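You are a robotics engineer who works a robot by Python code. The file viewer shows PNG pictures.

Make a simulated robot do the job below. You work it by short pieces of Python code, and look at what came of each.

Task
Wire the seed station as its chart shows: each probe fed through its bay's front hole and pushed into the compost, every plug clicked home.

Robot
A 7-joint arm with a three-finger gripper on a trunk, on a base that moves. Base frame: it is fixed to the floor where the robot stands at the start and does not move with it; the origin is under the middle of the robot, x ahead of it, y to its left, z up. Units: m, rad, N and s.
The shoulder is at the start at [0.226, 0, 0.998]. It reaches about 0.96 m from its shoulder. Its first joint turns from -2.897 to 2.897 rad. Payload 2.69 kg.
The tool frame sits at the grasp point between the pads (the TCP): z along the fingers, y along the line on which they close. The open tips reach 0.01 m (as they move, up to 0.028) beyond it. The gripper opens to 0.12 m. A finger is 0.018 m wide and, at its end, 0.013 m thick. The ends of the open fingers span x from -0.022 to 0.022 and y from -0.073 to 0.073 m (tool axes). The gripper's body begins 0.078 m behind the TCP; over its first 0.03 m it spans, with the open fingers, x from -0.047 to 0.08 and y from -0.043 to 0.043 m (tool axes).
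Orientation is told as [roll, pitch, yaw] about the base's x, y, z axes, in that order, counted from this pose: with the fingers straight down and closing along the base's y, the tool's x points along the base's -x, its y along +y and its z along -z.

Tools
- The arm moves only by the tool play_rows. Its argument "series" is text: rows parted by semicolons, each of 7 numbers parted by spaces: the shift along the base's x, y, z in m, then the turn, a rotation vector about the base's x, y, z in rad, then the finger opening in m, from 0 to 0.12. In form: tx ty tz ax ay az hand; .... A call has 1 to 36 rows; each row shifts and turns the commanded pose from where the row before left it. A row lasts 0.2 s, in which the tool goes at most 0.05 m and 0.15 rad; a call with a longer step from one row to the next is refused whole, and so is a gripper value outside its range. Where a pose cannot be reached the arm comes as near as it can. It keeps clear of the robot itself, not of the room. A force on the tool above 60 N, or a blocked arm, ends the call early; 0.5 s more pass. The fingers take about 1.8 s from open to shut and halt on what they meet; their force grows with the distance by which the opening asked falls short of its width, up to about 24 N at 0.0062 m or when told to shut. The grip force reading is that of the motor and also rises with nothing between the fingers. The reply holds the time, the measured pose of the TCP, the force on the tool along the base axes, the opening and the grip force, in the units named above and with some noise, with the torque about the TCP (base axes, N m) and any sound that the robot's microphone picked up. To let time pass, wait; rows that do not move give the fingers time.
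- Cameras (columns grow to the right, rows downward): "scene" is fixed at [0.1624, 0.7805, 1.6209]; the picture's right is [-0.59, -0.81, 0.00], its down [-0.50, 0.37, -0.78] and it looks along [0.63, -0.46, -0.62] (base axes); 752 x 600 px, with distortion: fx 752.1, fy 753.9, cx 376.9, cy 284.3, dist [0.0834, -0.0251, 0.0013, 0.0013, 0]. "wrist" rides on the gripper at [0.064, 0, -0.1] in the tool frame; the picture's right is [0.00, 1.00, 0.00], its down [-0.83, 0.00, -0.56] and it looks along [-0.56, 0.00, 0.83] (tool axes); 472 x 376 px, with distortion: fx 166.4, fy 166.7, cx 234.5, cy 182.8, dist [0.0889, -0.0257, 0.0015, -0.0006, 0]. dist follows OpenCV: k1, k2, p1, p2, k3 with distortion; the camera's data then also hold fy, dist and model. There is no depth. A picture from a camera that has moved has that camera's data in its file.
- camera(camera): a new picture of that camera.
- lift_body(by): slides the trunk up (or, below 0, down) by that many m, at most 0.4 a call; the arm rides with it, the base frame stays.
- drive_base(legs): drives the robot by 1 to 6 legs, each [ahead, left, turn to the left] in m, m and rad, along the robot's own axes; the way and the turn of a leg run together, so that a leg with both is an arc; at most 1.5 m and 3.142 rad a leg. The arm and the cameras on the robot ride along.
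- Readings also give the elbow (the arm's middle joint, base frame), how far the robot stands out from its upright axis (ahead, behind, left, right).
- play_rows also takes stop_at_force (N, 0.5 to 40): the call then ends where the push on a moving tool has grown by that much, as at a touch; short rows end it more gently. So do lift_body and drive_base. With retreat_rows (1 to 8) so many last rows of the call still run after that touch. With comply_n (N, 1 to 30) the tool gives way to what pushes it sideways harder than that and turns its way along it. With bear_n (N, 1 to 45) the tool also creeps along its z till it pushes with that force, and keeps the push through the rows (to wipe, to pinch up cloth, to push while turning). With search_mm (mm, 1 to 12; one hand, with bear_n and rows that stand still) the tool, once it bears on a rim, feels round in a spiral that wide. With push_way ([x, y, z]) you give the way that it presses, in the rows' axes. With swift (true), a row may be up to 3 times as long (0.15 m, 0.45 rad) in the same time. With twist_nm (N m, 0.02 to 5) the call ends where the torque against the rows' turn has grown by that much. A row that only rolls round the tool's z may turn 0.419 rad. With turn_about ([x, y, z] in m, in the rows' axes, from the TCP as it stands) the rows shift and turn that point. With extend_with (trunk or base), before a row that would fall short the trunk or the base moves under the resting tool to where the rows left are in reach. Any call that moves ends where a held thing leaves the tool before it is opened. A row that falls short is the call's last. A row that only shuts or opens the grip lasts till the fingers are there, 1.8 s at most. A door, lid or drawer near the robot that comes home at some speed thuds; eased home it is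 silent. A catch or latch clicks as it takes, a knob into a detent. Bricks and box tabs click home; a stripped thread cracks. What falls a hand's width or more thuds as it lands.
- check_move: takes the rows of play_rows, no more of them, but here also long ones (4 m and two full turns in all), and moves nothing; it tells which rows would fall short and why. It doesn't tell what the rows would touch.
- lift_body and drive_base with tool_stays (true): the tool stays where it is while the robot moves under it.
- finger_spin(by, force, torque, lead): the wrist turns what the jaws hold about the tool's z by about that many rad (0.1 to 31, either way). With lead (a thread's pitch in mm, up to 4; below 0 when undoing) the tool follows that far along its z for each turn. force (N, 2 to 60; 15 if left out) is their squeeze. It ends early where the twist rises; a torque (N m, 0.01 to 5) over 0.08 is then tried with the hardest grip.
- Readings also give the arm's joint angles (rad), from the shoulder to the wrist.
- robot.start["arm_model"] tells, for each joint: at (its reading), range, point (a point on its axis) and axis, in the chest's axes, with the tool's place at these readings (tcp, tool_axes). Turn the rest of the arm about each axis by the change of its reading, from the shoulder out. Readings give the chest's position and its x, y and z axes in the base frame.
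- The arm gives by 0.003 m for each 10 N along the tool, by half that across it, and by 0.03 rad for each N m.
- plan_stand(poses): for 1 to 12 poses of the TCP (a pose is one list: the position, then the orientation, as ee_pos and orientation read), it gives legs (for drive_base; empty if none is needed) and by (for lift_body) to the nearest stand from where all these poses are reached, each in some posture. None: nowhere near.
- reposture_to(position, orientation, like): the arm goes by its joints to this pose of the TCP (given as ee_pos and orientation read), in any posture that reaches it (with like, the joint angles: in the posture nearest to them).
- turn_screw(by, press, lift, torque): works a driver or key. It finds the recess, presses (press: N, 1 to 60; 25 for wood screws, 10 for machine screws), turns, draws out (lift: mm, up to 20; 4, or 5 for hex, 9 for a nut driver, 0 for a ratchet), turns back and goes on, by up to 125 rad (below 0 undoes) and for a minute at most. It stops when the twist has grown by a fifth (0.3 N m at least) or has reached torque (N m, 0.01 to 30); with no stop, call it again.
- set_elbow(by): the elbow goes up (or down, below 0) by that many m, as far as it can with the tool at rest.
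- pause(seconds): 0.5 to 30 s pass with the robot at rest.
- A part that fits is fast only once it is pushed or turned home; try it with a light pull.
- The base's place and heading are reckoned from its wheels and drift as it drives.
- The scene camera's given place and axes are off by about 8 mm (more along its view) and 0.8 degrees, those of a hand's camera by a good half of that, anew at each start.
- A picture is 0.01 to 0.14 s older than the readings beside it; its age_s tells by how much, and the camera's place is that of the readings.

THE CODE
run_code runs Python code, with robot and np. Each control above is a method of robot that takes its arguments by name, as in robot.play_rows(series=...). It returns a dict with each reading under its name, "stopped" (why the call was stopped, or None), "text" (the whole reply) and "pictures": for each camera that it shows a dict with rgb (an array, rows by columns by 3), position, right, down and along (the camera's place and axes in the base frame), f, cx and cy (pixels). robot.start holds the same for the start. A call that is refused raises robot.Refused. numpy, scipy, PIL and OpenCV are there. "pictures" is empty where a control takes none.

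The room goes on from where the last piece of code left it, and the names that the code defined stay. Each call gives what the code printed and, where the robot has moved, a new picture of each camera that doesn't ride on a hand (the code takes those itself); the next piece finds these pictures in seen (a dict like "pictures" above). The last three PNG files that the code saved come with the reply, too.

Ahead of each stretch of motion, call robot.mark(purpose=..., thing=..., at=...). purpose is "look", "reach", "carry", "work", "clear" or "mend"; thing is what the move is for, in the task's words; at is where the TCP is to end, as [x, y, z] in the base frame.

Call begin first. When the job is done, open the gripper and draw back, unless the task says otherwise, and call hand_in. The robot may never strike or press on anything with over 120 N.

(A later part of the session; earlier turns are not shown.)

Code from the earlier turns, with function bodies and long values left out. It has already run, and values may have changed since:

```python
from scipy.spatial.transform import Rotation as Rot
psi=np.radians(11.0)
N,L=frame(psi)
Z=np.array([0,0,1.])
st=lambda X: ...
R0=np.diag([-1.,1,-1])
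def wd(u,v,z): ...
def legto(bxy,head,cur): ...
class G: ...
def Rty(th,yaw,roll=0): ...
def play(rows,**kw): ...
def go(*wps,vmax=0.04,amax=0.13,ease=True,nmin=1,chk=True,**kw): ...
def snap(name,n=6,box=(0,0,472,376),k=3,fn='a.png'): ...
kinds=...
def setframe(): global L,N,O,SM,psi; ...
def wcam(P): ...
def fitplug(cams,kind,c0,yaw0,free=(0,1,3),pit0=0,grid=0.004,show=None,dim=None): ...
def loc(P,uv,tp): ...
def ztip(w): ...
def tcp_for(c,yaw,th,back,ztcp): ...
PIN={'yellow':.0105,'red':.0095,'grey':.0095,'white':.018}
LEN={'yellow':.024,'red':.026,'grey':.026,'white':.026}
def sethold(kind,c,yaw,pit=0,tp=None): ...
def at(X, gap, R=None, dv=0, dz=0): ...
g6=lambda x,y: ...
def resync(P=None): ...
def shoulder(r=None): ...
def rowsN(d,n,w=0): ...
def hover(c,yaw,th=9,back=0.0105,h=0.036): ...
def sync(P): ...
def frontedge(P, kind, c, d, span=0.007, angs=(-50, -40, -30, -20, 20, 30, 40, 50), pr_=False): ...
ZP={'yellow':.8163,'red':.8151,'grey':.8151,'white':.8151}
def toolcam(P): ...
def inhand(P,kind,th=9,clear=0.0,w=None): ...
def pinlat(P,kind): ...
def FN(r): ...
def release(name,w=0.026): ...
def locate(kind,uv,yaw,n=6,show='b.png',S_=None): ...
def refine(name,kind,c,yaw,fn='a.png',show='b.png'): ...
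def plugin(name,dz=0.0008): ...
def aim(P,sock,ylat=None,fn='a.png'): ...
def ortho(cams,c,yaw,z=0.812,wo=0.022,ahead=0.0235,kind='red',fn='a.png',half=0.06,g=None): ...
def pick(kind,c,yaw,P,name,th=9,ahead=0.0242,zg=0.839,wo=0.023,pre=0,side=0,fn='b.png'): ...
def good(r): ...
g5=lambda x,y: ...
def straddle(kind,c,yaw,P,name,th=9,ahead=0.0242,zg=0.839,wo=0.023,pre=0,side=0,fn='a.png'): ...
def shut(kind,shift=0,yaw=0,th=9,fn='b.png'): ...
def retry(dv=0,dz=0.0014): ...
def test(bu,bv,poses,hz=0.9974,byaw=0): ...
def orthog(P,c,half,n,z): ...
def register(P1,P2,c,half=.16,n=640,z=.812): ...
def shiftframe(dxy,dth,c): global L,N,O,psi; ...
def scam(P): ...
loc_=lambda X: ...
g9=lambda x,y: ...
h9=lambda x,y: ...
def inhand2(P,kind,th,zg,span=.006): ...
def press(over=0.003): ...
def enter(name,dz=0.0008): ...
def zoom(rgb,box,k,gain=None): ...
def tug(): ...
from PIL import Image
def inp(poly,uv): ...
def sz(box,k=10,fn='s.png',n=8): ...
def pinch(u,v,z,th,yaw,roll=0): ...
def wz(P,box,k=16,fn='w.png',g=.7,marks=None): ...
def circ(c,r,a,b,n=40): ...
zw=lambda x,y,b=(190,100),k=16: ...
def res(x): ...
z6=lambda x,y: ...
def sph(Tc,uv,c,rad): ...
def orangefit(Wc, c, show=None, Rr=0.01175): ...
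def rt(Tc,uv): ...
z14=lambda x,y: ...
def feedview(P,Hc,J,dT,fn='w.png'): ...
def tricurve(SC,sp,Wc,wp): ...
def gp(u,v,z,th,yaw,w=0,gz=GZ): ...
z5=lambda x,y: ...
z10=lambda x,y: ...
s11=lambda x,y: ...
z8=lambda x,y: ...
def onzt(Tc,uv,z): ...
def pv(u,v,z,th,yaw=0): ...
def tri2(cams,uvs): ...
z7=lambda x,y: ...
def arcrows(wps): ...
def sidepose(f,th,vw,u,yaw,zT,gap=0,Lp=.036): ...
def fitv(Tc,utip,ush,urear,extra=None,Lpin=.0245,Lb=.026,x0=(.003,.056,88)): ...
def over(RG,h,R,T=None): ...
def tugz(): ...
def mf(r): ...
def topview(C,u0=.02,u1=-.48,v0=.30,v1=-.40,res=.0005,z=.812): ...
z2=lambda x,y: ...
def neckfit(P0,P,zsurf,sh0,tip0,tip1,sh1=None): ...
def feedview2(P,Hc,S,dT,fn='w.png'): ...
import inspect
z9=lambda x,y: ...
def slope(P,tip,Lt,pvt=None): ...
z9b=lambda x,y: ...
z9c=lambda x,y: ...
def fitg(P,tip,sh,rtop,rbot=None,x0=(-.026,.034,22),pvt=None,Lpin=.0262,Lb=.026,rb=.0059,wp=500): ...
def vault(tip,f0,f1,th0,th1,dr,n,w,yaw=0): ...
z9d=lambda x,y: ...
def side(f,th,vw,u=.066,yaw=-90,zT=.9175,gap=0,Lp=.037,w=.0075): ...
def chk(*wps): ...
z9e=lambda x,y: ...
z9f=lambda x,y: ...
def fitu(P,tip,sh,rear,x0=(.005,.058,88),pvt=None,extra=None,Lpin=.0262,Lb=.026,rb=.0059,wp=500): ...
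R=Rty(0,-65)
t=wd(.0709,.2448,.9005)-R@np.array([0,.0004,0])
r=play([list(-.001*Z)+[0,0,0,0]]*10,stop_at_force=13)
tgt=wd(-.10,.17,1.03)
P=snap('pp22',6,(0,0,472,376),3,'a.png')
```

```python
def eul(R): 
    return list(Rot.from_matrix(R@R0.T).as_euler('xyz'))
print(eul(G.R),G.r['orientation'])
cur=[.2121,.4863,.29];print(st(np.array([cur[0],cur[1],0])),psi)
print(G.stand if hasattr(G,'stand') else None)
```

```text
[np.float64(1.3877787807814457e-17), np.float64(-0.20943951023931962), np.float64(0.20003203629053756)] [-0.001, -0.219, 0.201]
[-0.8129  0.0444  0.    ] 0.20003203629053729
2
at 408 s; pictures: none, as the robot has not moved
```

```python
poses={'g4':(wd(-.35,-.402,.838),Rty(5,-130)),'w4':(wd(-.409,-.185,.836),Rty(2,-80)),'rB1':(wd(-.314,-.355,.839),Rty(9,90)),'P2':(wd(-.03,-.042,.90),Rty(5,0)),
 'okraIn':(wd(.085,-.416,.90),Rty(0,0)),'melIn':(wd(.085,-.278,.90),Rty(0,0)),'w1':(wd(-.2,-.215,.836),Rty(2,-108))}
for b in [(-.812,-.33),(-.825,-.36)]:
    print(b,{k:round(float(np.hypot(st(p)[0]-b[0]-.226,st(p)[1]-b[1])),3) for k,(p,R) in poses.items()})
r=robot.plan_stand(poses=[[*map(float,p),*map(float,eul(R))] for p,R in poses.values()]);print(r['text'])
print(legto(wd(-.818,-.35,0),psi,cur))
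```

```text
(-0.812, -0.33) {'g4': 0.247, 'w4': 0.229, 'rB1': 0.273, 'P2': 0.626, 'okraIn': 0.676, 'melIn': 0.673, 'w1': 0.403}
(-0.825, -0.36) {'g4': 0.253, 'w4': 0.258, 'rB1': 0.285, 'P2': 0.652, 'okraIn': 0.686, 'melIn': 0.689, 'w1': 0.425}
legs: None
by: None
[-0.022808271292313206, -0.39394851555606286, -0.0899679637094627]
at 408 s; pictures: scene
```

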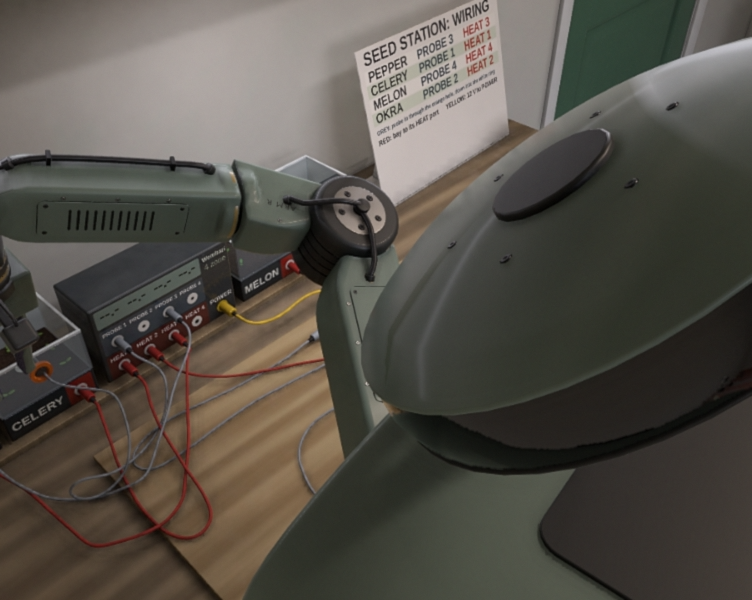

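```python
PL=lambda ks:robot.plan_stand(poses=[[*map(float,poses[k][0]),*map(float,eul(poses[k][1]))] for k in ks])['text'].replace('\n',' ')
for ks in (['g4','P2'],['rB1','P2'],['w4'],['w1'],['okraIn','melIn'],['okraIn','melIn','w1'],['okraIn','melIn','rB1'],['okraIn','melIn','g4'],['okraIn','melIn','w4']): print(ks,PL(ks))
for k in ('g4','w4','rB1'):
    p,R=poses[k];print(k,chk((p+[0,0,.1],Rty(5,-60 if k!='rB1' else 45),.03),(p,R,.03)))
```

```text
['g4', 'P2'] legs: [] by: 0.0
['rB1', 'P2'] legs: [] by: 0.0
['w4'] legs: [] by: 0.0
['w1'] legs: [] by: 0.0
['okraIn', 'melIn'] legs: None by: None
['okraIn', 'melIn', 'w1'] legs: None by: None
['okraIn', 'melIn', 'rB1'] legs: None by: None
['okraIn', 'melIn', 'g4'] legs: None by: None
['okraIn', 'melIn', 'w4'] legs: None by: None
g4 every row is in reach
w4 would fall short: row 1, 2 (row 1: the arm would meet the robot's body; short by 0.023 m and 0.052 rad; another posture of the arm reaches the last pose; with extend_with the robot looks for a place from which the rows are in reach)
rB1 every row is in reach
at 408 s; pictures: scene
```

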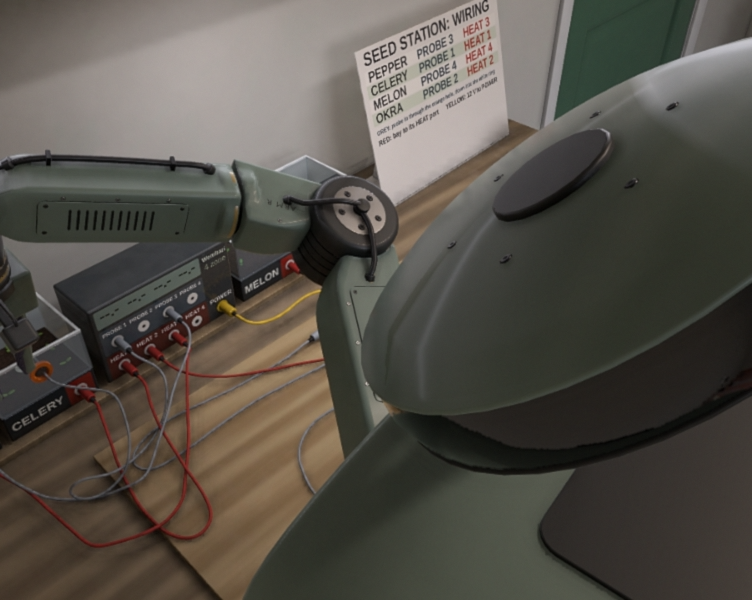

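```python
tgt=wd(-.27,-.31,.99);R=Rty(0,-90)
print(chk((wd(-.17,-.05,1.02),Rty(6,-40),.03),(tgt,R,.026)))
robot.mark(purpose='reach',thing='grey probe lead plug',at=list(map(float,tgt)))
go((wd(-.17,-.05,1.02),Rty(6,-40),.03),(tgt,R,.026),vmax=.048,amax=.14)
P=snap('ov1',6,(0,0,472,376),3,'a.png')
Image.fromarray(topview(wcam(P),.02,-.48,-.05,-.62,.0005)).save('b.png')
```

```text
every row is in reach
t 411.2 st [-0.2685 -0.31    0.9907] err [1.5 0.3 0.7] rerr [-0.3 -0.   0.1] F [-0.3  0.3  0.5] w 0.0254 0.0 elb [-0.61 -0.28  1.11] q [ 1.83  1.87 -1.25  1.65  1.9  -1.86  1.57] stop: None
   >> joints allow a turn about the tool's z of: [0.698, -4.538]
at 411 s; pictures: scene, a.png, b.png
```

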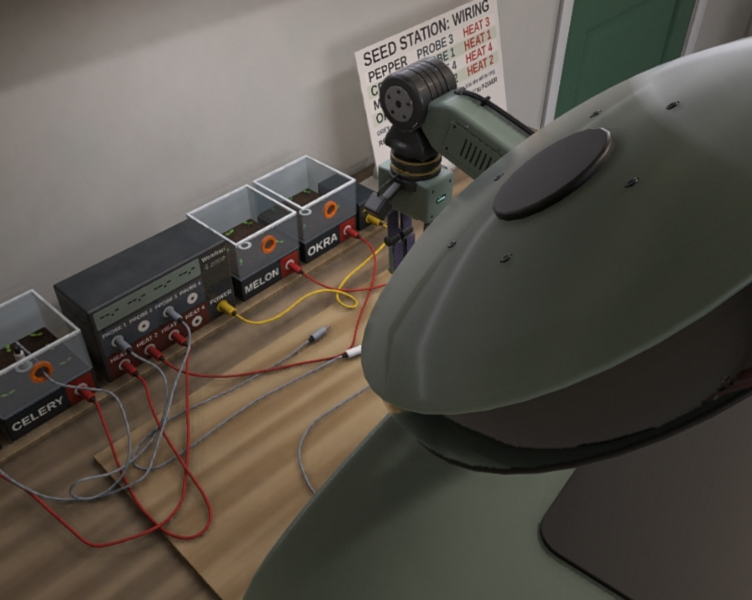

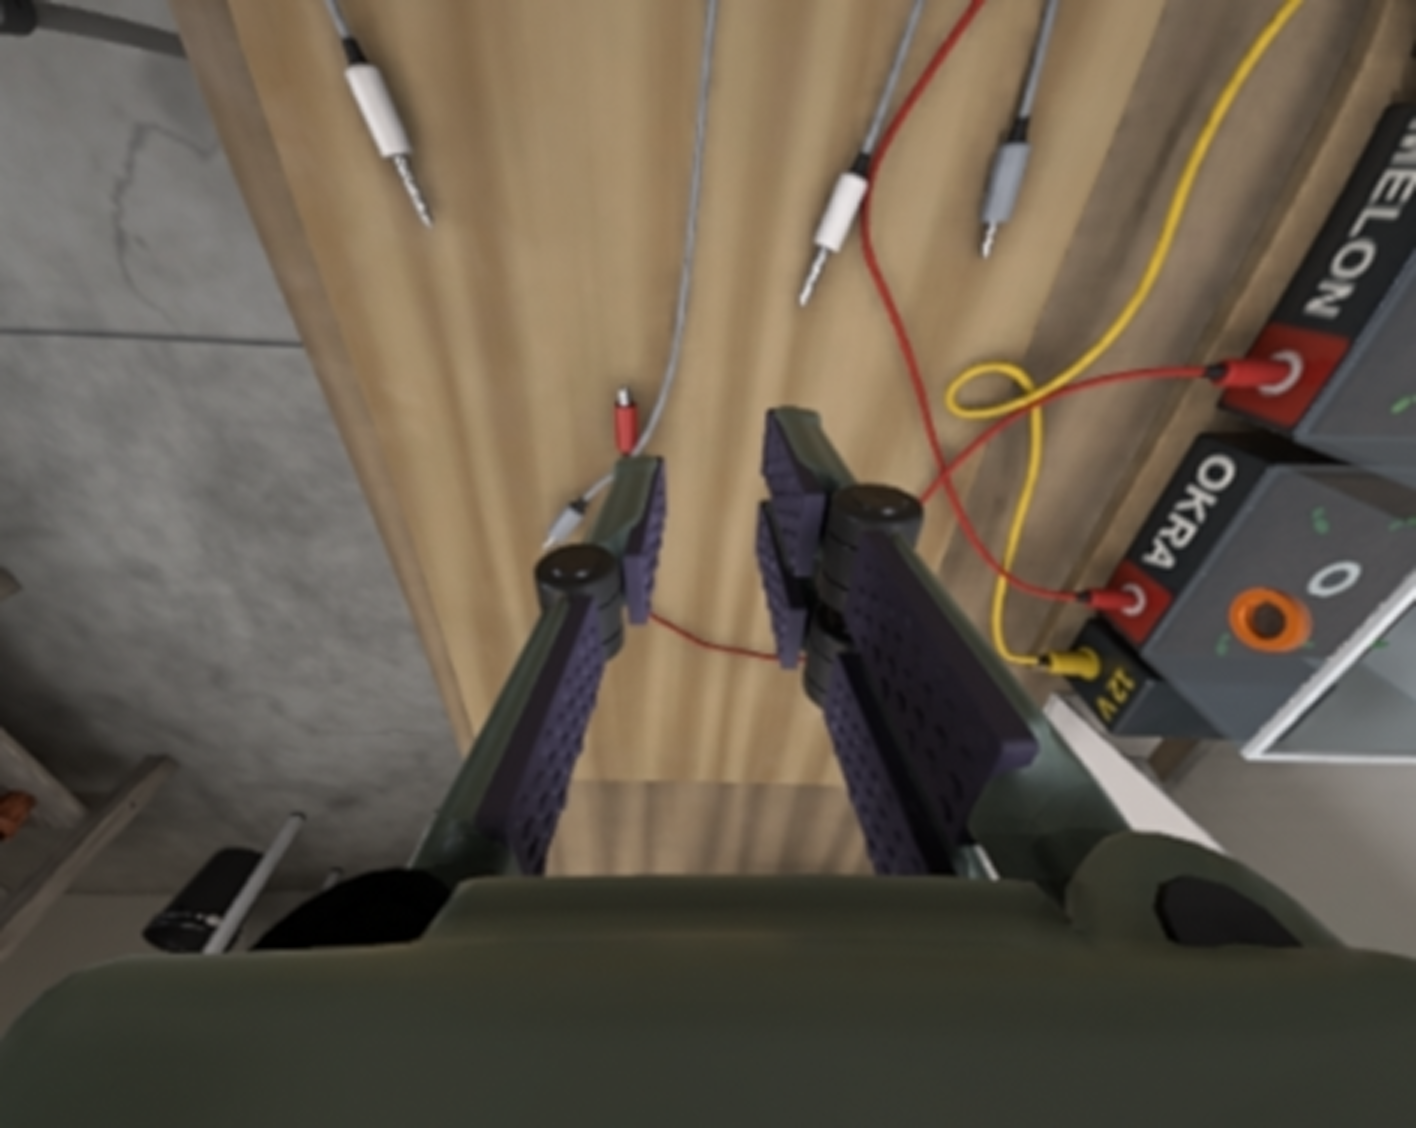

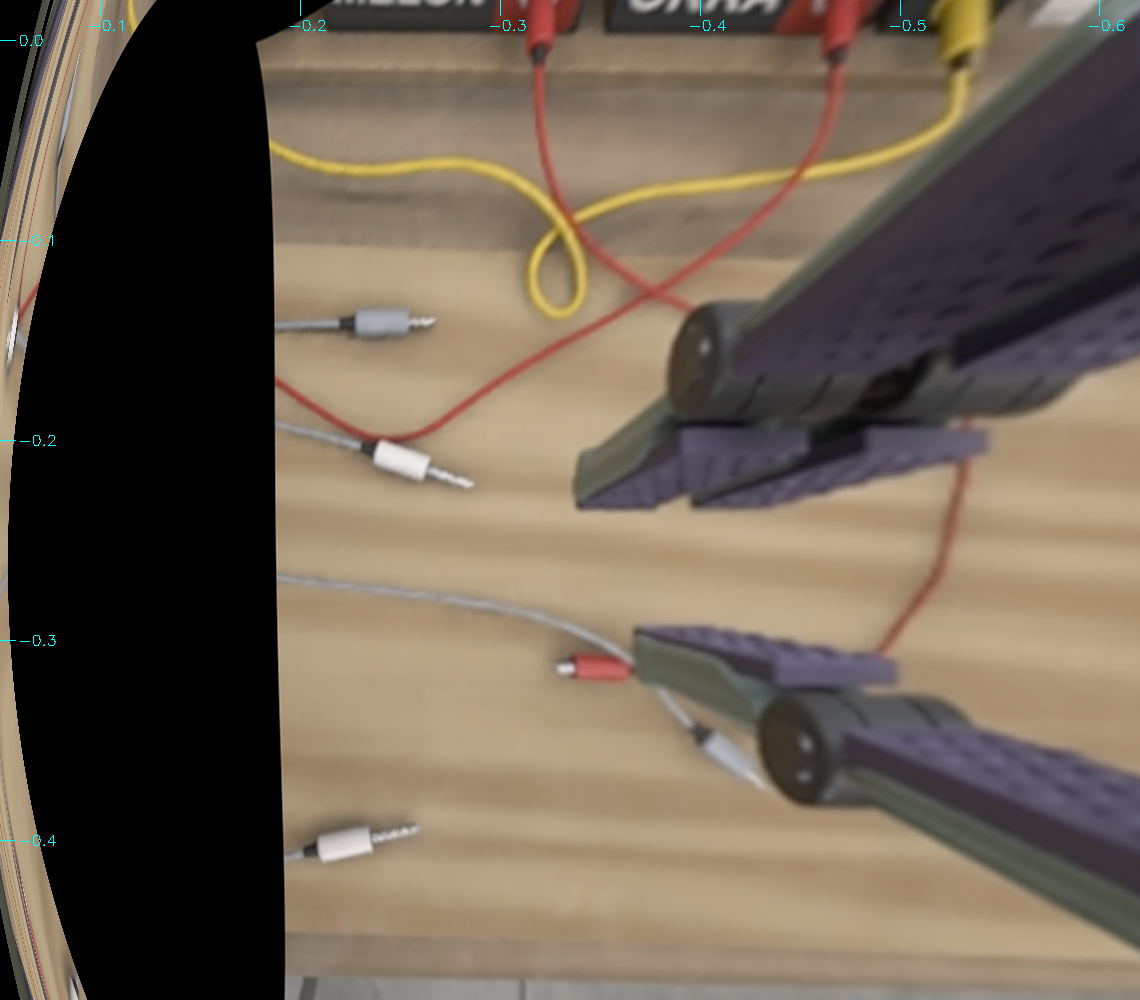

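```python
print(LEN,PIN,ZP,kinds)
c,yw,pt,x=fitplug([wcam(P)],'grey',wd(-.357,-.411,ZP['grey']),-132,show='b.png')
t,R=hover(c,yw,th=5);print(st(t),chk((t,R,.026)))
robot.mark(purpose='reach',thing='grey probe lead plug',at=list(map(float,t)))
go((t,R,.026),vmax=.04,amax=.13)
P,c,yw=refine('g4h','grey',c,yw)
ortho([wcam(P)],c,yw,kind='grey',fn='w.png')
```

```text
{'yellow': 0.024, 'red': 0.026, 'grey': 0.026, 'white': 0.026} {'yellow': 0.0105, 'red': 0.0095, 'grey': 0.013, 'white': 0.024} {'yellow': 0.8163, 'red': 0.8151, 'grey': 0.8151, 'white': 0.8151} {'12V': 'yellow', 'okraH': 'white', 'melonH': 'white', 'power': 'yellow', 'H1': 'white', 'H2': 'white', 'H3': 'white', 'H4': 'white', 'P1': 'white', 'P2': 'white', 'P3': 'white', 'P4': 'white', 'celH': 'white', 'okraO': 'orange', 'melonO': 'orange', 'celO': 'orange', 'pepH': 'white', 'pepO': 'orange'}
fit grey [-356.6 -411.9  815.1 -129.3    0.    25.     6. ] score 23.7
[-0.3486 -0.4021  0.8752] every row is in reach
t 413.1 st [-0.3494 -0.4023  0.8735] err [-0.7 -0.3 -1.7] rerr [-0.3  0.5 -0. ] F [-1.6  0.3 -0.5] w 0.0254 0.0 elb [-0.68 -0.28  1.07] q [ 2.01  1.76 -1.46  1.7   1.69 -1.7   2.05] stop: None
   >> joints allow a turn about the tool's z of: [0.873, -5.061]
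fit grey [-356.5 -411.5  815.1 -128.9    0.    25.     6. ] score 22.6
front edge shift -1.0 [-0.3559 -0.4107  0.8151] -128.9
at 413 s; pictures: scene, a.png, b.png, w.png
```

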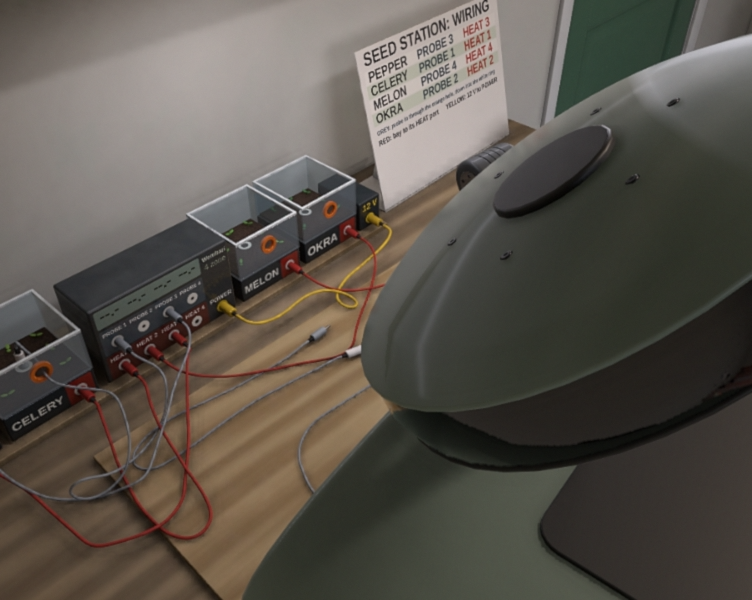

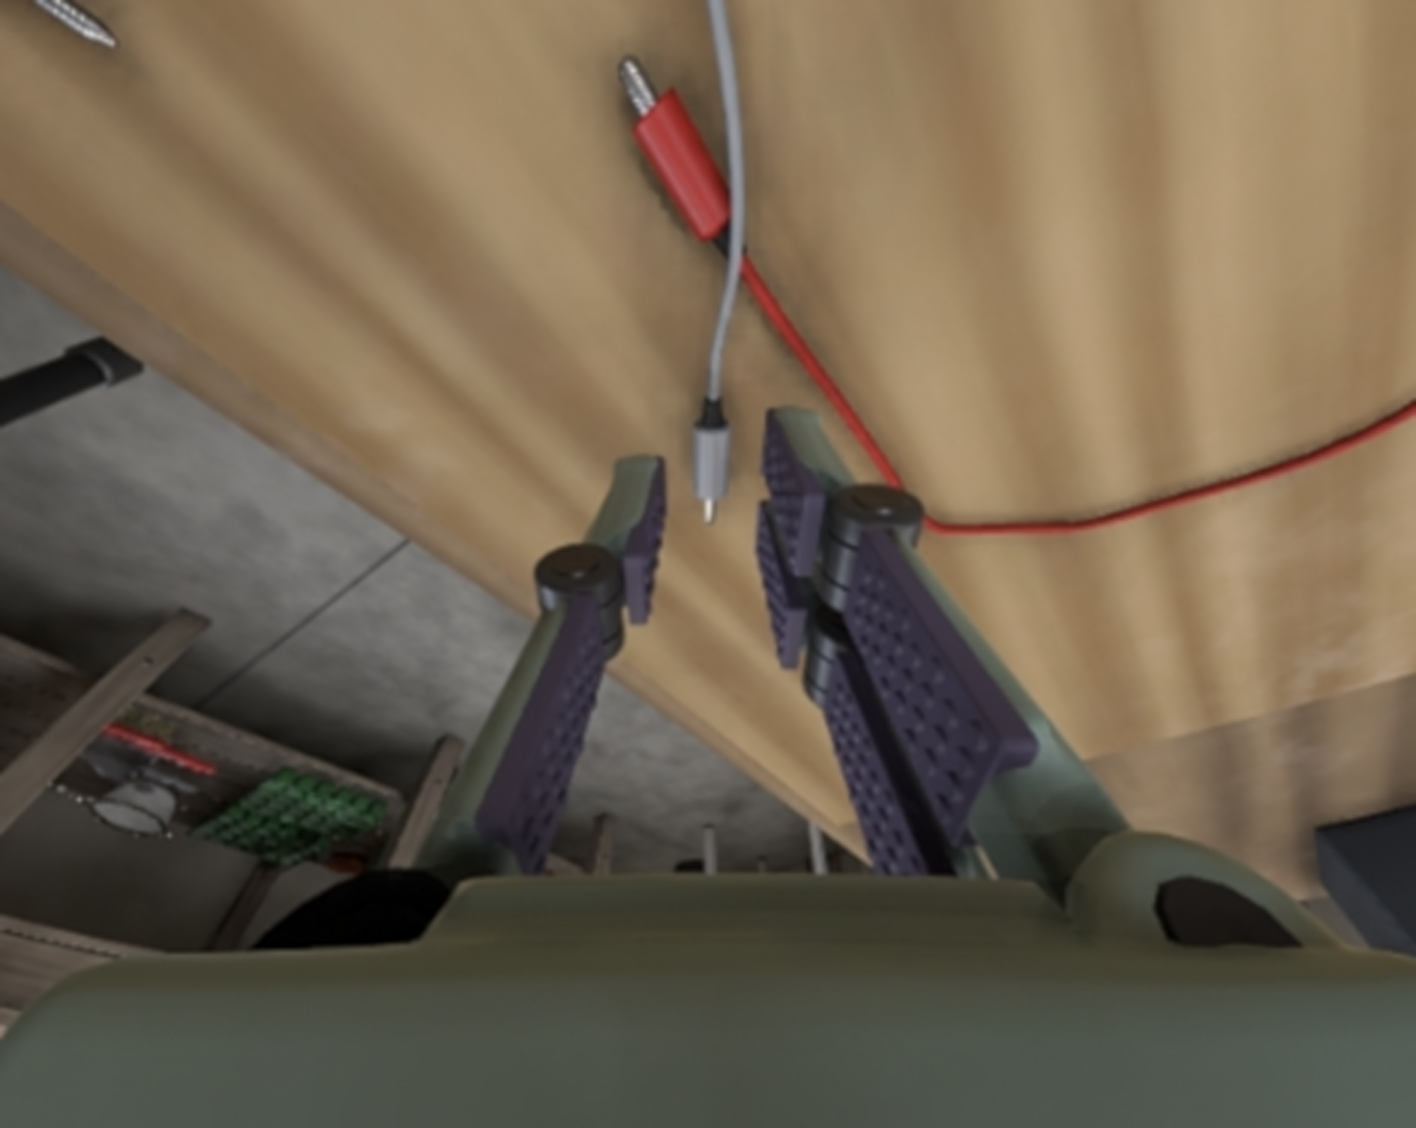

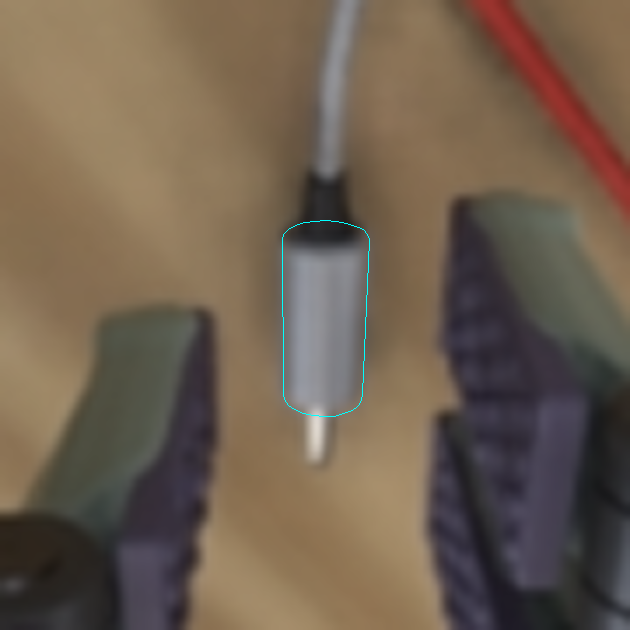

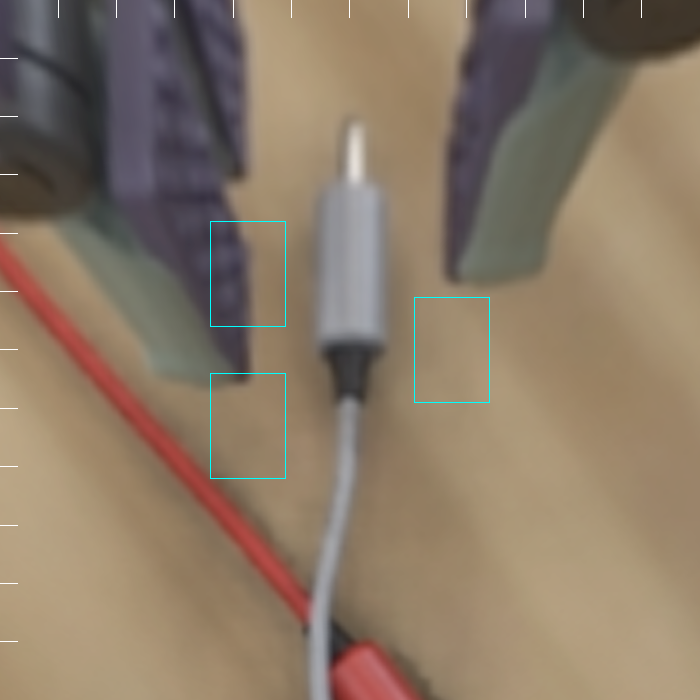

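```python
r=pick('grey',c,yw,P,'grey probe lead plug',th=5,zg=.8377,wo=.021)
print(G.hs,G.hd)
```

```text
t 415.5 st [-0.3463 -0.4011  0.8376] err [ 1.4 -0.4 -0.1] rerr [-0.4  0.2 -0. ] F [-0.5 -0.5  1.7] w 0.0115 24.0 elb [-0.68 -0.28  1.06] q [ 2.02  1.73 -1.51  1.73  1.65 -1.65  2.06] stop: None
   >> joints allow a turn about the tool's z of: [0.873, -5.061]
shoulder in tool [-0.0228  0.      0.0243] ahead of G 22.9
[-0.0228  0.      0.0243] [-0.9962  0.      0.0872]
at 416 s; pictures: scene, b.png
```

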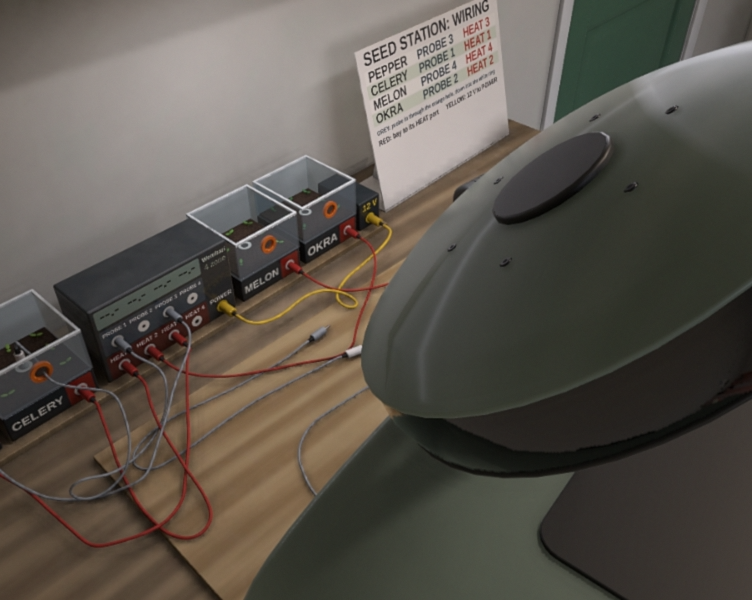

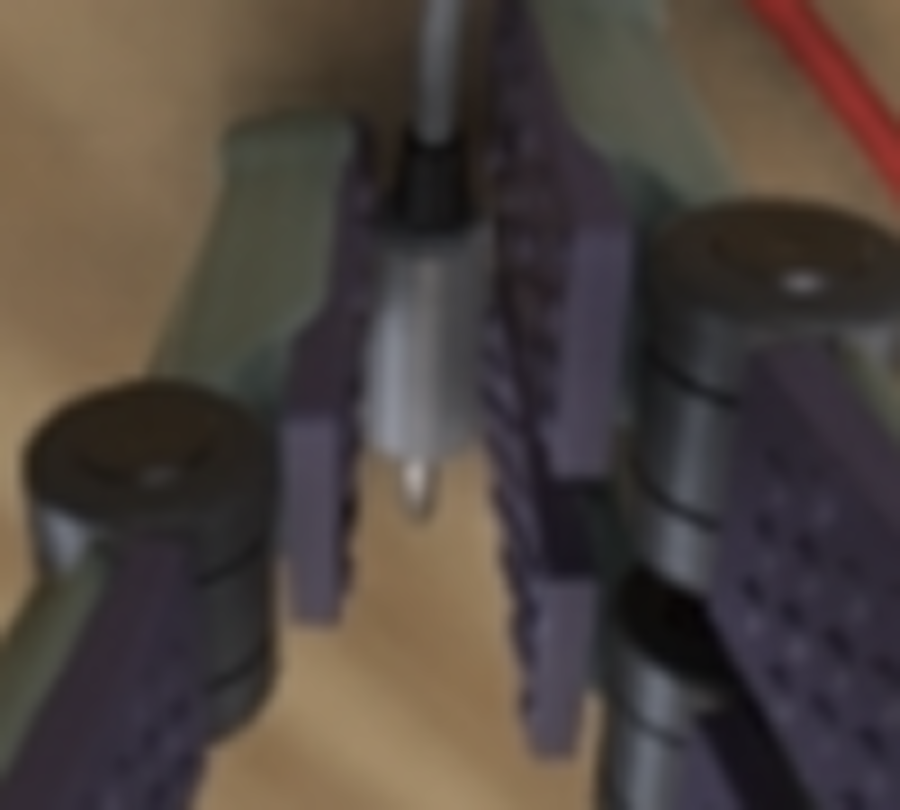

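```python
t,R=at(SM['P2'],.03)
wps=[(wd(-.335,-.385,.90),Rty(5,-122),0),(wd(-.275,-.21,.95),Rty(5,-70),0),(wd(-.2,-.06,.95),Rty(5,-18),0),(t-.03*N+.012*Z,R,0),(t,R,0)]
print(chk(*wps))
robot.mark(purpose='carry',thing='grey probe lead plug',at=list(map(float,t)))
go(*wps,vmax=.04,amax=.13)
P=snap('g4a',6,(0,0,472,376),3,'b.png')
aim(P,'P2',ylat=-.001)
```

```text
every row is in reach
t 420.3 st [-0.0543 -0.0428  0.8999] err [ 0.6 -0.7 -0.3] rerr [ 0.3 -0.5  0.1] F [-0.6 -0.4  0.7] w 0.0115 23.8 elb [-0.38 -0.23  1.06] q [ 1.13  1.72 -1.37  1.66  1.69 -1.68  0.63] stop: None
   >> joints allow a turn about the tool's z of: [2.443, -3.491]
front edge moved 0.2
socket [-0.     -0.0415  0.8792] model [ 0.     -0.042   0.8779] score 69 body lat -2.7
at 420 s; pictures: scene, b.png, a.png
```

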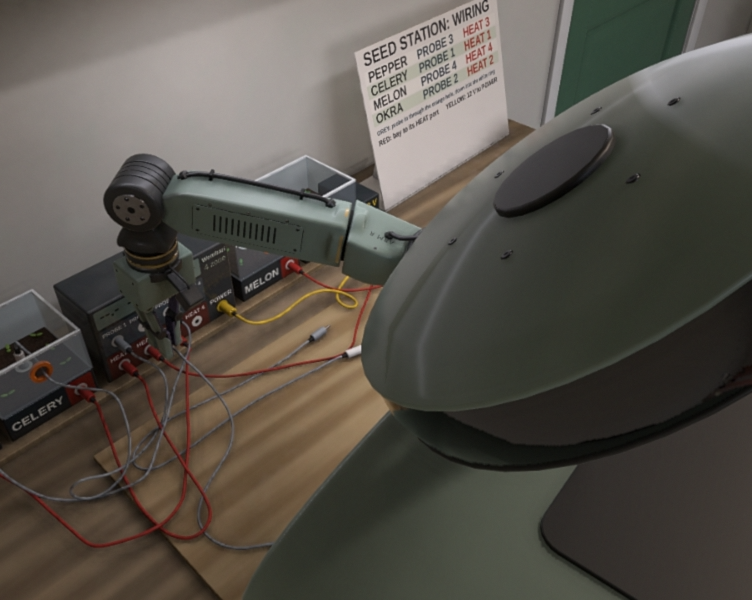

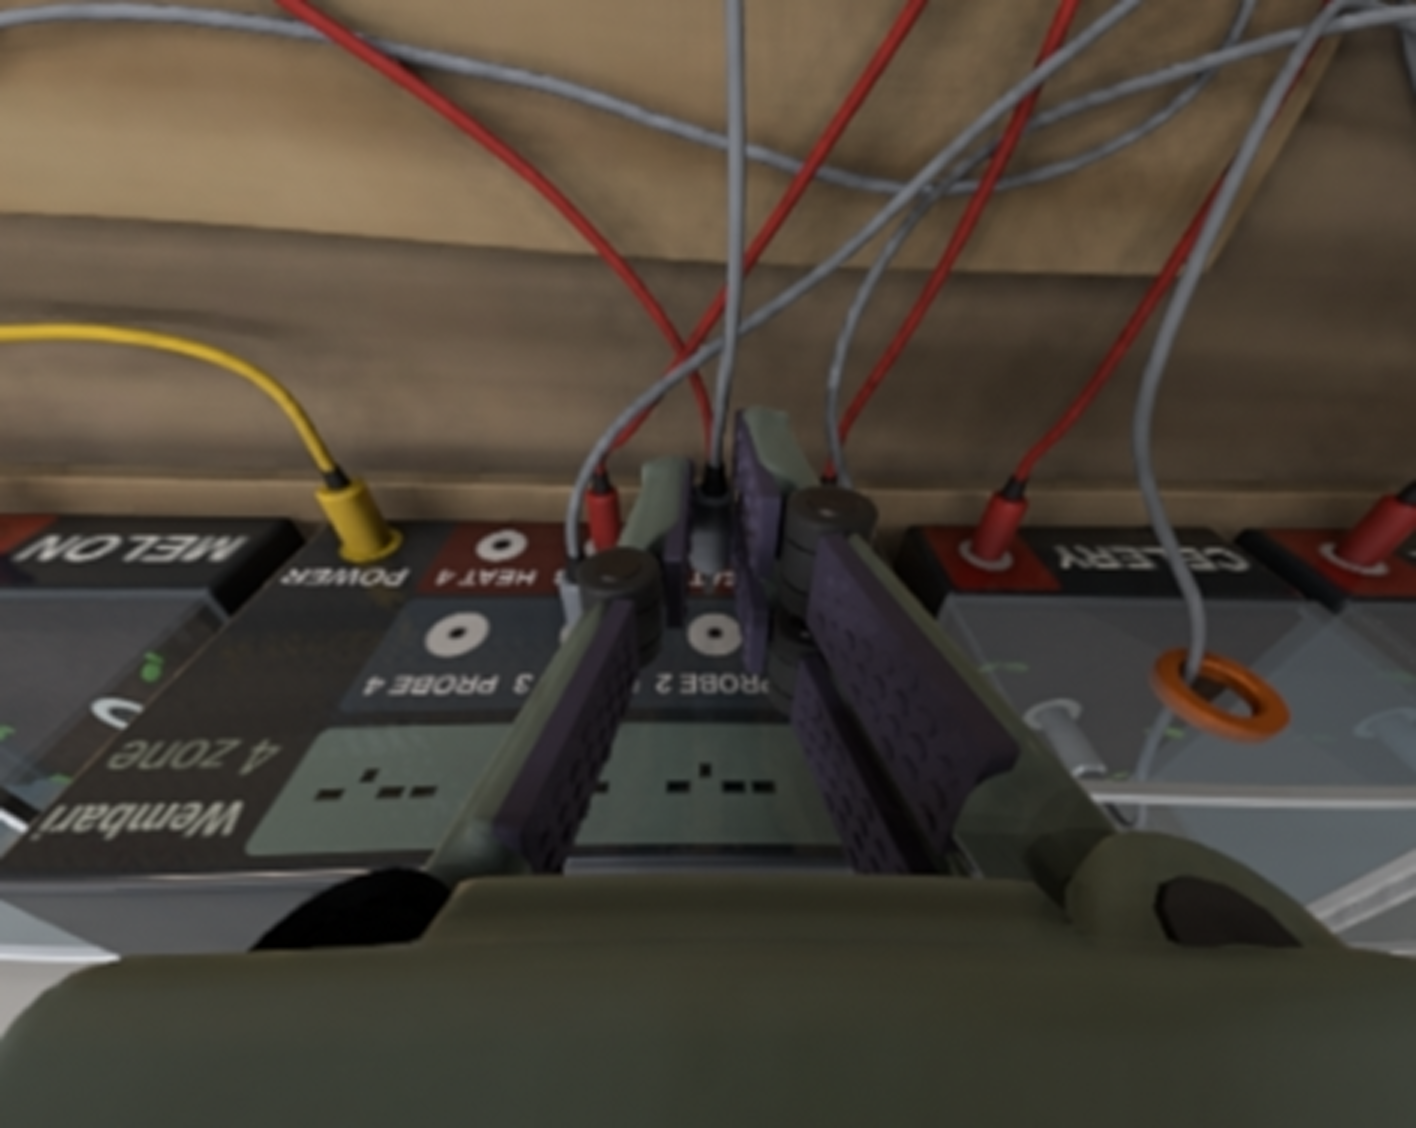

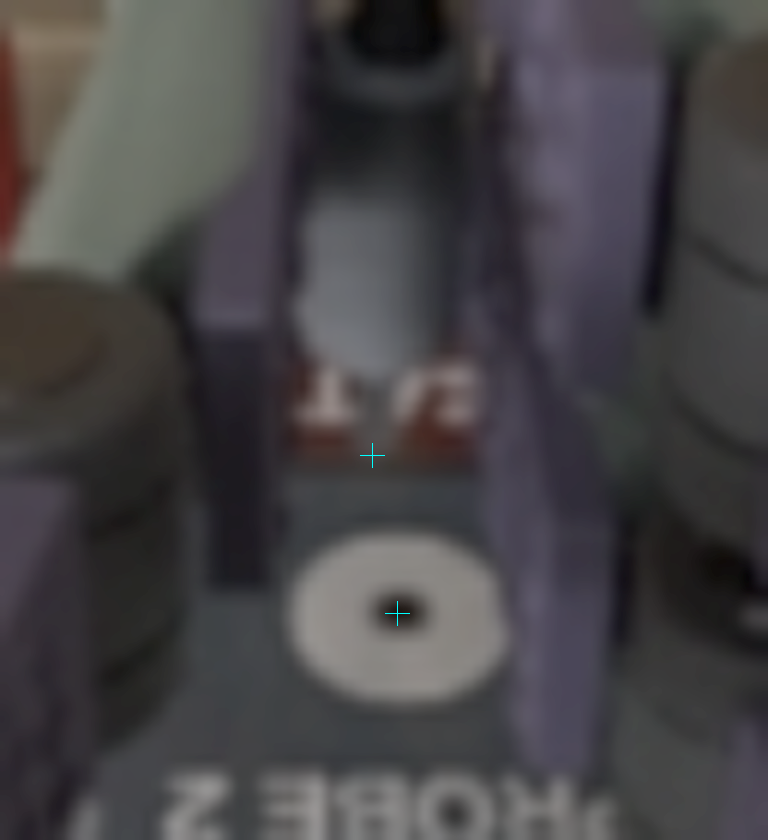

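```python
ok=plugin('grey plug into PROBE 2',dz=.0017);print(ok)
```

```text
t 421.4 st [-0.0432 -0.0407  0.903 ] err [-1.3 -0.5  0.3] rerr [ 0.3 -0.5  0. ] F [1.  0.2 0.1] w 0.0115 23.8 elb [-0.37 -0.22  1.06] q [ 1.1   1.73 -1.37  1.61  1.68 -1.68  0.62] stop: None
   >> joints allow a turn about the tool's z of: [2.443, -3.491]
t 422.7 st [-0.0356 -0.0396  0.9014] err [-1.1  0.5 -1.2] rerr [ 0.3 -0.3  0.1] F [-1.3  1.3  0.9] w 0.0115 24.2 elb [-0.37 -0.22  1.06] q [ 1.08  1.72 -1.38  1.58  1.68 -1.68  0.61] stop: None
   >> joints allow a turn about the tool's z of: [2.443, -3.491]
shoulder [-0.0108 -0.0396  0.8792]
t 424.1 st [-0.0238 -0.0395  0.9022] err [-2.1  0.4  0.2] rerr [0.1 0.1 0.1] F [-11.3   0.3  -0.1] w 0.0115 24.0 elb [-0.36 -0.2   1.07] q [ 1.05  1.74 -1.4   1.52  1.69 -1.68  0.58] stop: None
   >> joints allow a turn about the tool's z of: [2.443, -3.491]
   >> heard: snap
shoulder [ 0.0011 -0.0395  0.88  ]
snap True
t 425.1 st [-0.0241 -0.0394  0.9017] err [ 2.9  1.6 -0.3] rerr [ 0.3 -0.7 -0.1] F [ 3.9  0.8 -0.3] w 0.0115 23.7 elb [-0.36 -0.21  1.07] q [ 1.06  1.74 -1.39  1.54  1.68 -1.67  0.59] stop: None
   >> mean force: [2.54, 0.19, -1.04]
   >> joints allow a turn about the tool's z of: [2.443, -3.491]
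pull 2.5 shoulder [ 0.0008 -0.0394  0.8795]
True
at 425 s; pictures: scene
```

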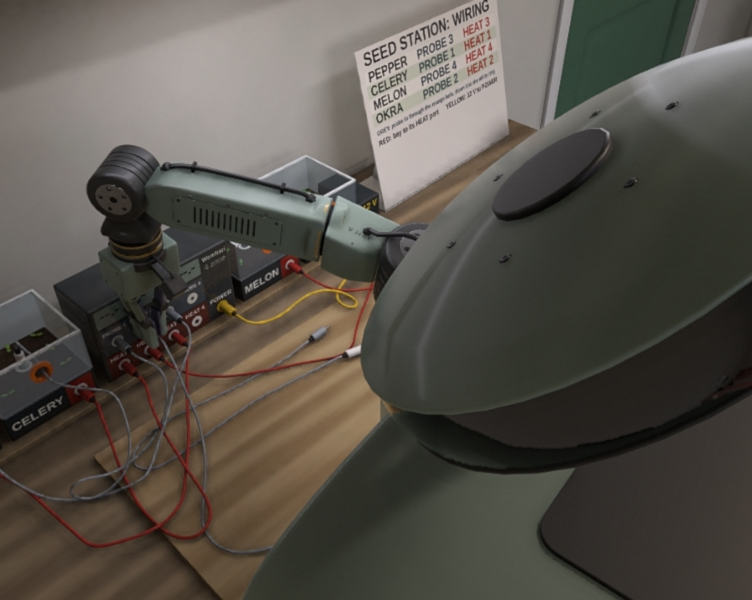

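```python
release('grey plug in PROBE 2',w=.022)
c=wd(-.314,-.350,ZP['red']);t,R=hover(c,90,th=9,h=.045)
wps=[(G.p+.035*Z-.006*N,G.R,.023),(wd(-.10,-.10,.97),Rty(6,15),.026),(wd(-.27,-.31,.94),Rty(8,75),.026),(t,R,.026)]
print(chk(*wps))
robot.mark(purpose='reach',thing='red plug of the melon lead',at=list(map(float,t)))
go(*wps,vmax=.045,amax=.14)
P=snap('rB1h',6,(0,0,472,376),3,'a.png')
```

```text
t 426.1 st [-0.024  -0.0391  0.9018] err [ 2.   1.7 -0.2] rerr [-0.1 -0.6 -0. ] F [ 0.5 -0.3  0.5] w 0.0225 0.0 elb [-0.36 -0.21  1.06] q [ 1.05  1.74 -1.4   1.53  1.68 -1.67  0.59] stop: None
   >> joints allow a turn about the tool's z of: [2.443, -3.491]
every row is in reach
t 429.6 st [-0.3127 -0.3632  0.8833] err [ 1.1  1.4 -0.9] rerr [ 0.5  0.2 -0.2] F [ 0.4 -0.8  0.5] w 0.0267 0.0 elb [-0.65 -0.29  1.05] q [ 1.94  1.71 -1.41  1.6   1.88 -1.76 -1.77] stop: None
   >> joints allow a turn about the tool's z of: [2.269, -1.222]
at 430 s; pictures: scene, a.png
```

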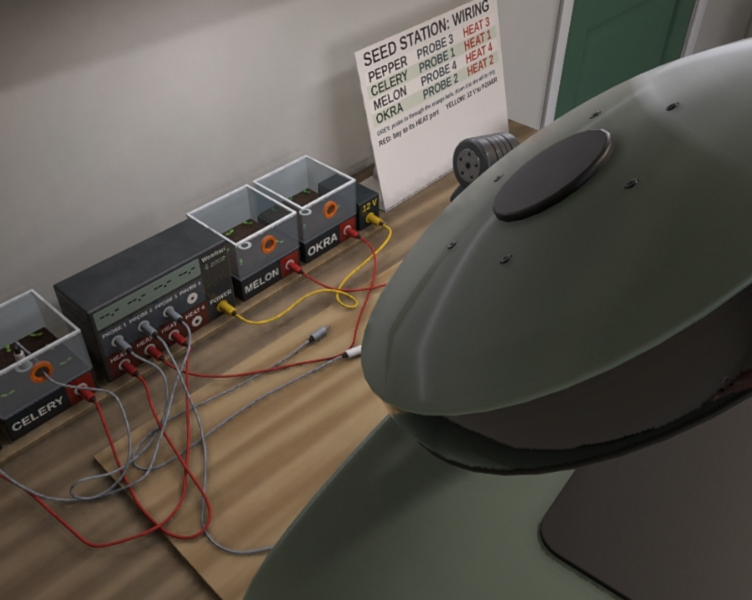

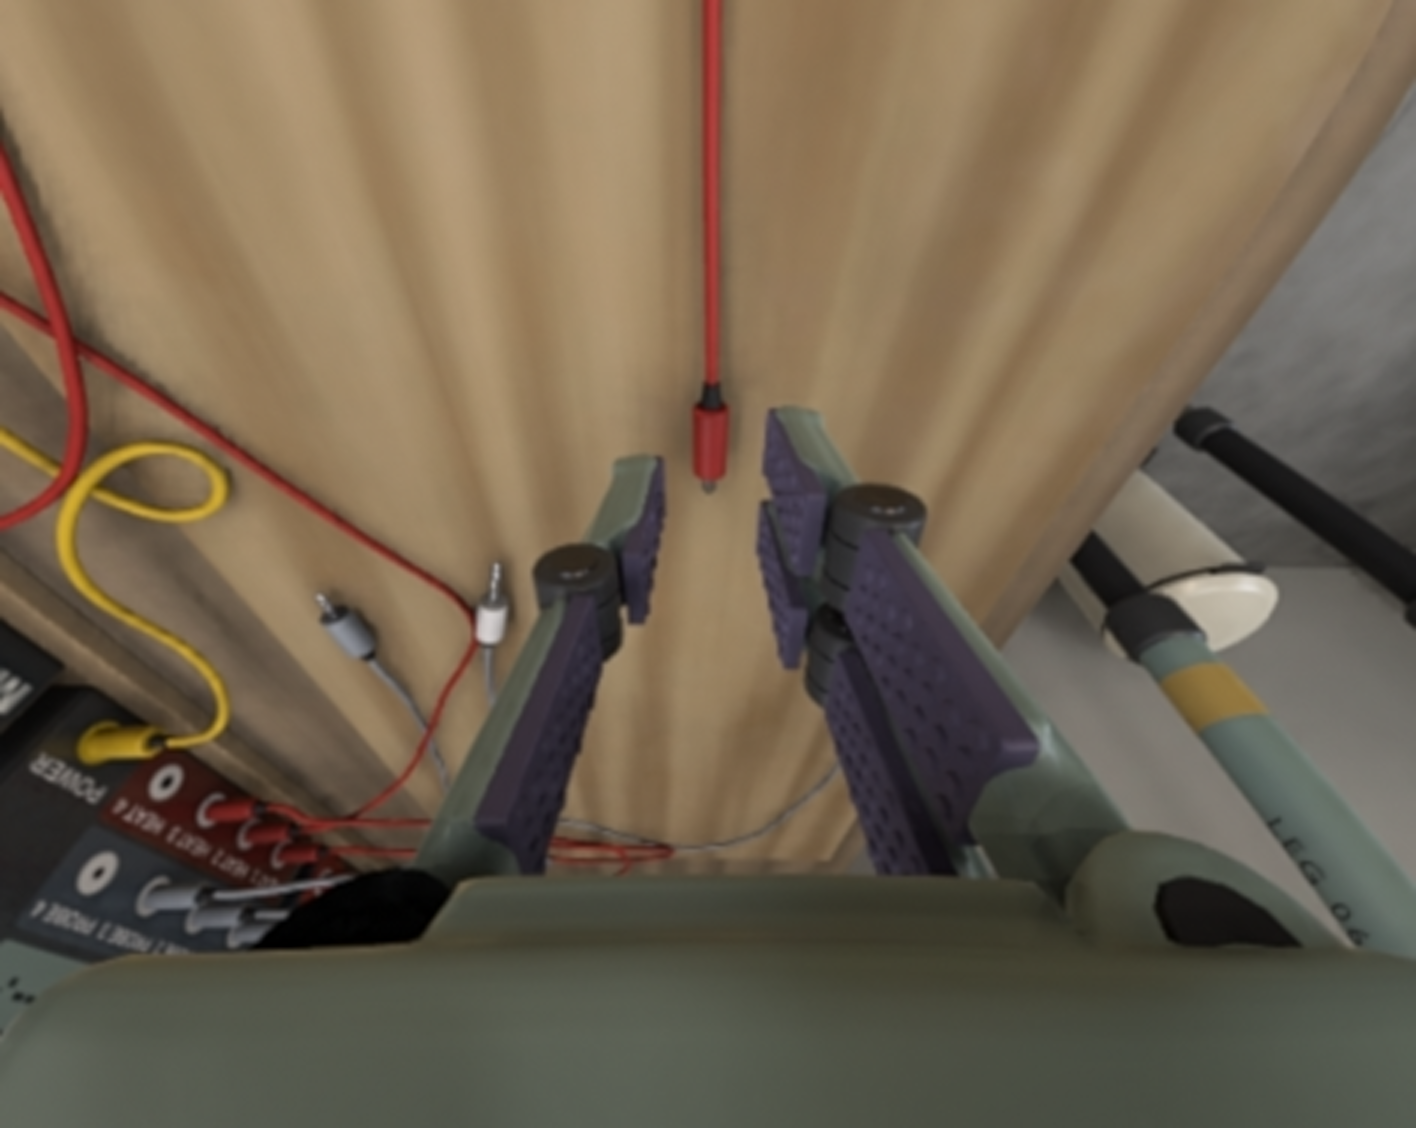

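```python
P,c,yw=refine('rB1h','red',c,90,fn=None,show='w.png')
r=pick('red',c,yw,P,'red plug of the melon lead',th=9,zg=.839,wo=.023)
print(G.hs,G.hd)
```

```text
fit red [-312.7 -348.6  815.1   89.9    0.    25.5    5.8] score 39.8
front edge shift -1.4 [-0.3127 -0.35    0.8151] 89.9
t 431.8 st [-0.3117 -0.3646  0.8409] err [1.3 0.7 1.9] rerr [0.6 0.  0.3] F [0.7 0.5 1.8] w 0.0113 24.1 elb [-0.65 -0.29  1.03] q [ 1.94  1.65 -1.46  1.62  1.82 -1.71 -1.78] stop: None
   >> joints allow a turn about the tool's z of: [3.142, -1.222]
shoulder in tool [-0.0214  0.      0.0272] ahead of G 21.7
[-0.0214  0.      0.0272] [-0.9877  0.      0.1564]
at 432 s; pictures: scene, w.png, b.png
```

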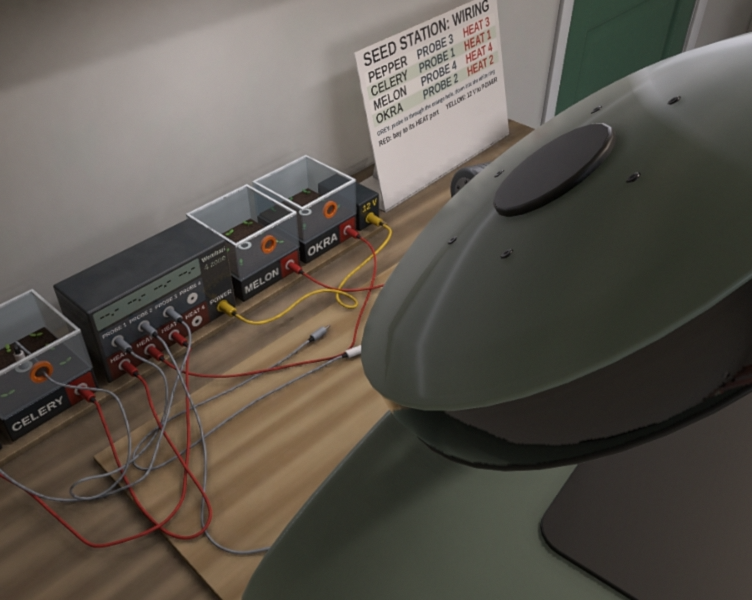

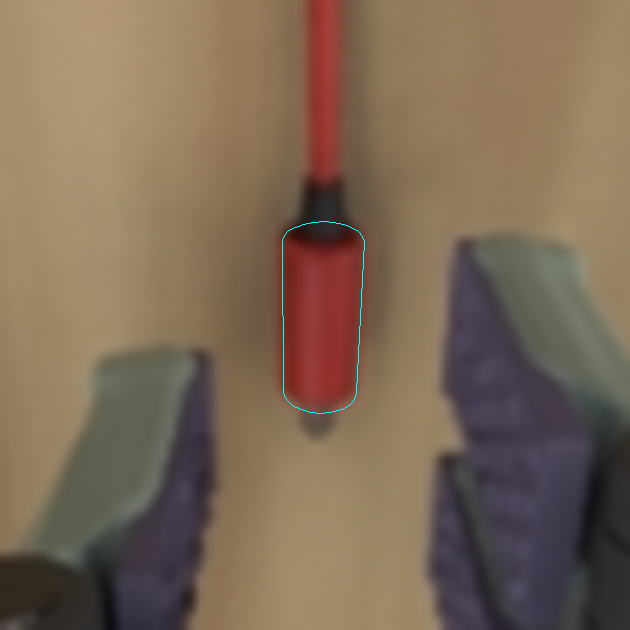

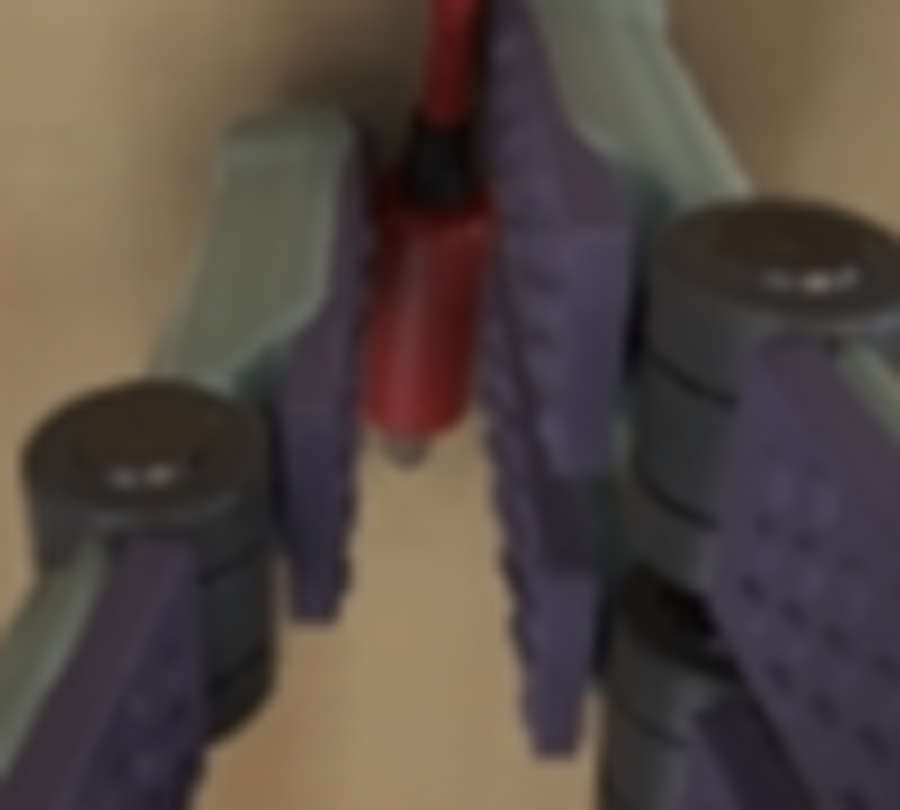

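```python
t,R=at(SM['H4'],.03)
wps=[(wd(-.30,-.365,.89),Rty(9,86),0),(wd(-.17,-.345,.94),Rty(9,62),0),(wd(-.085,-.24,.925),Rty(9,35),0),(t-.012*N+.018*Z-.012*L,Rty(9,4),0),(t,R,0)]
print(chk(*wps))
robot.mark(purpose='carry',thing='red plug of the melon lead',at=list(map(float,t)))
go(*wps,vmax=.04,amax=.13)
P=snap('rB1a',6,(0,0,472,376),3,'b.png')
aim(P,'H4')
```

```text
every row is in reach
t 435.2 st [-0.0535 -0.1252  0.8568] err [1.7 1.2 1.4] rerr [-0.  -0.4  0.2] F [0.2 0.6 0.5] w 0.0113 23.9 elb [-0.43 -0.25  1.1 ] q [ 1.3   1.85 -1.6   1.66  1.78 -1.37  0.45] stop: None
   >> joints allow a turn about the tool's z of: [2.618, -3.491]
front edge moved 0.2
socket [ 0.     -0.1254  0.8327] model [ 0.     -0.1261  0.8319] score 78 body lat -1.4
at 435 s; pictures: scene, b.png, a.png
```

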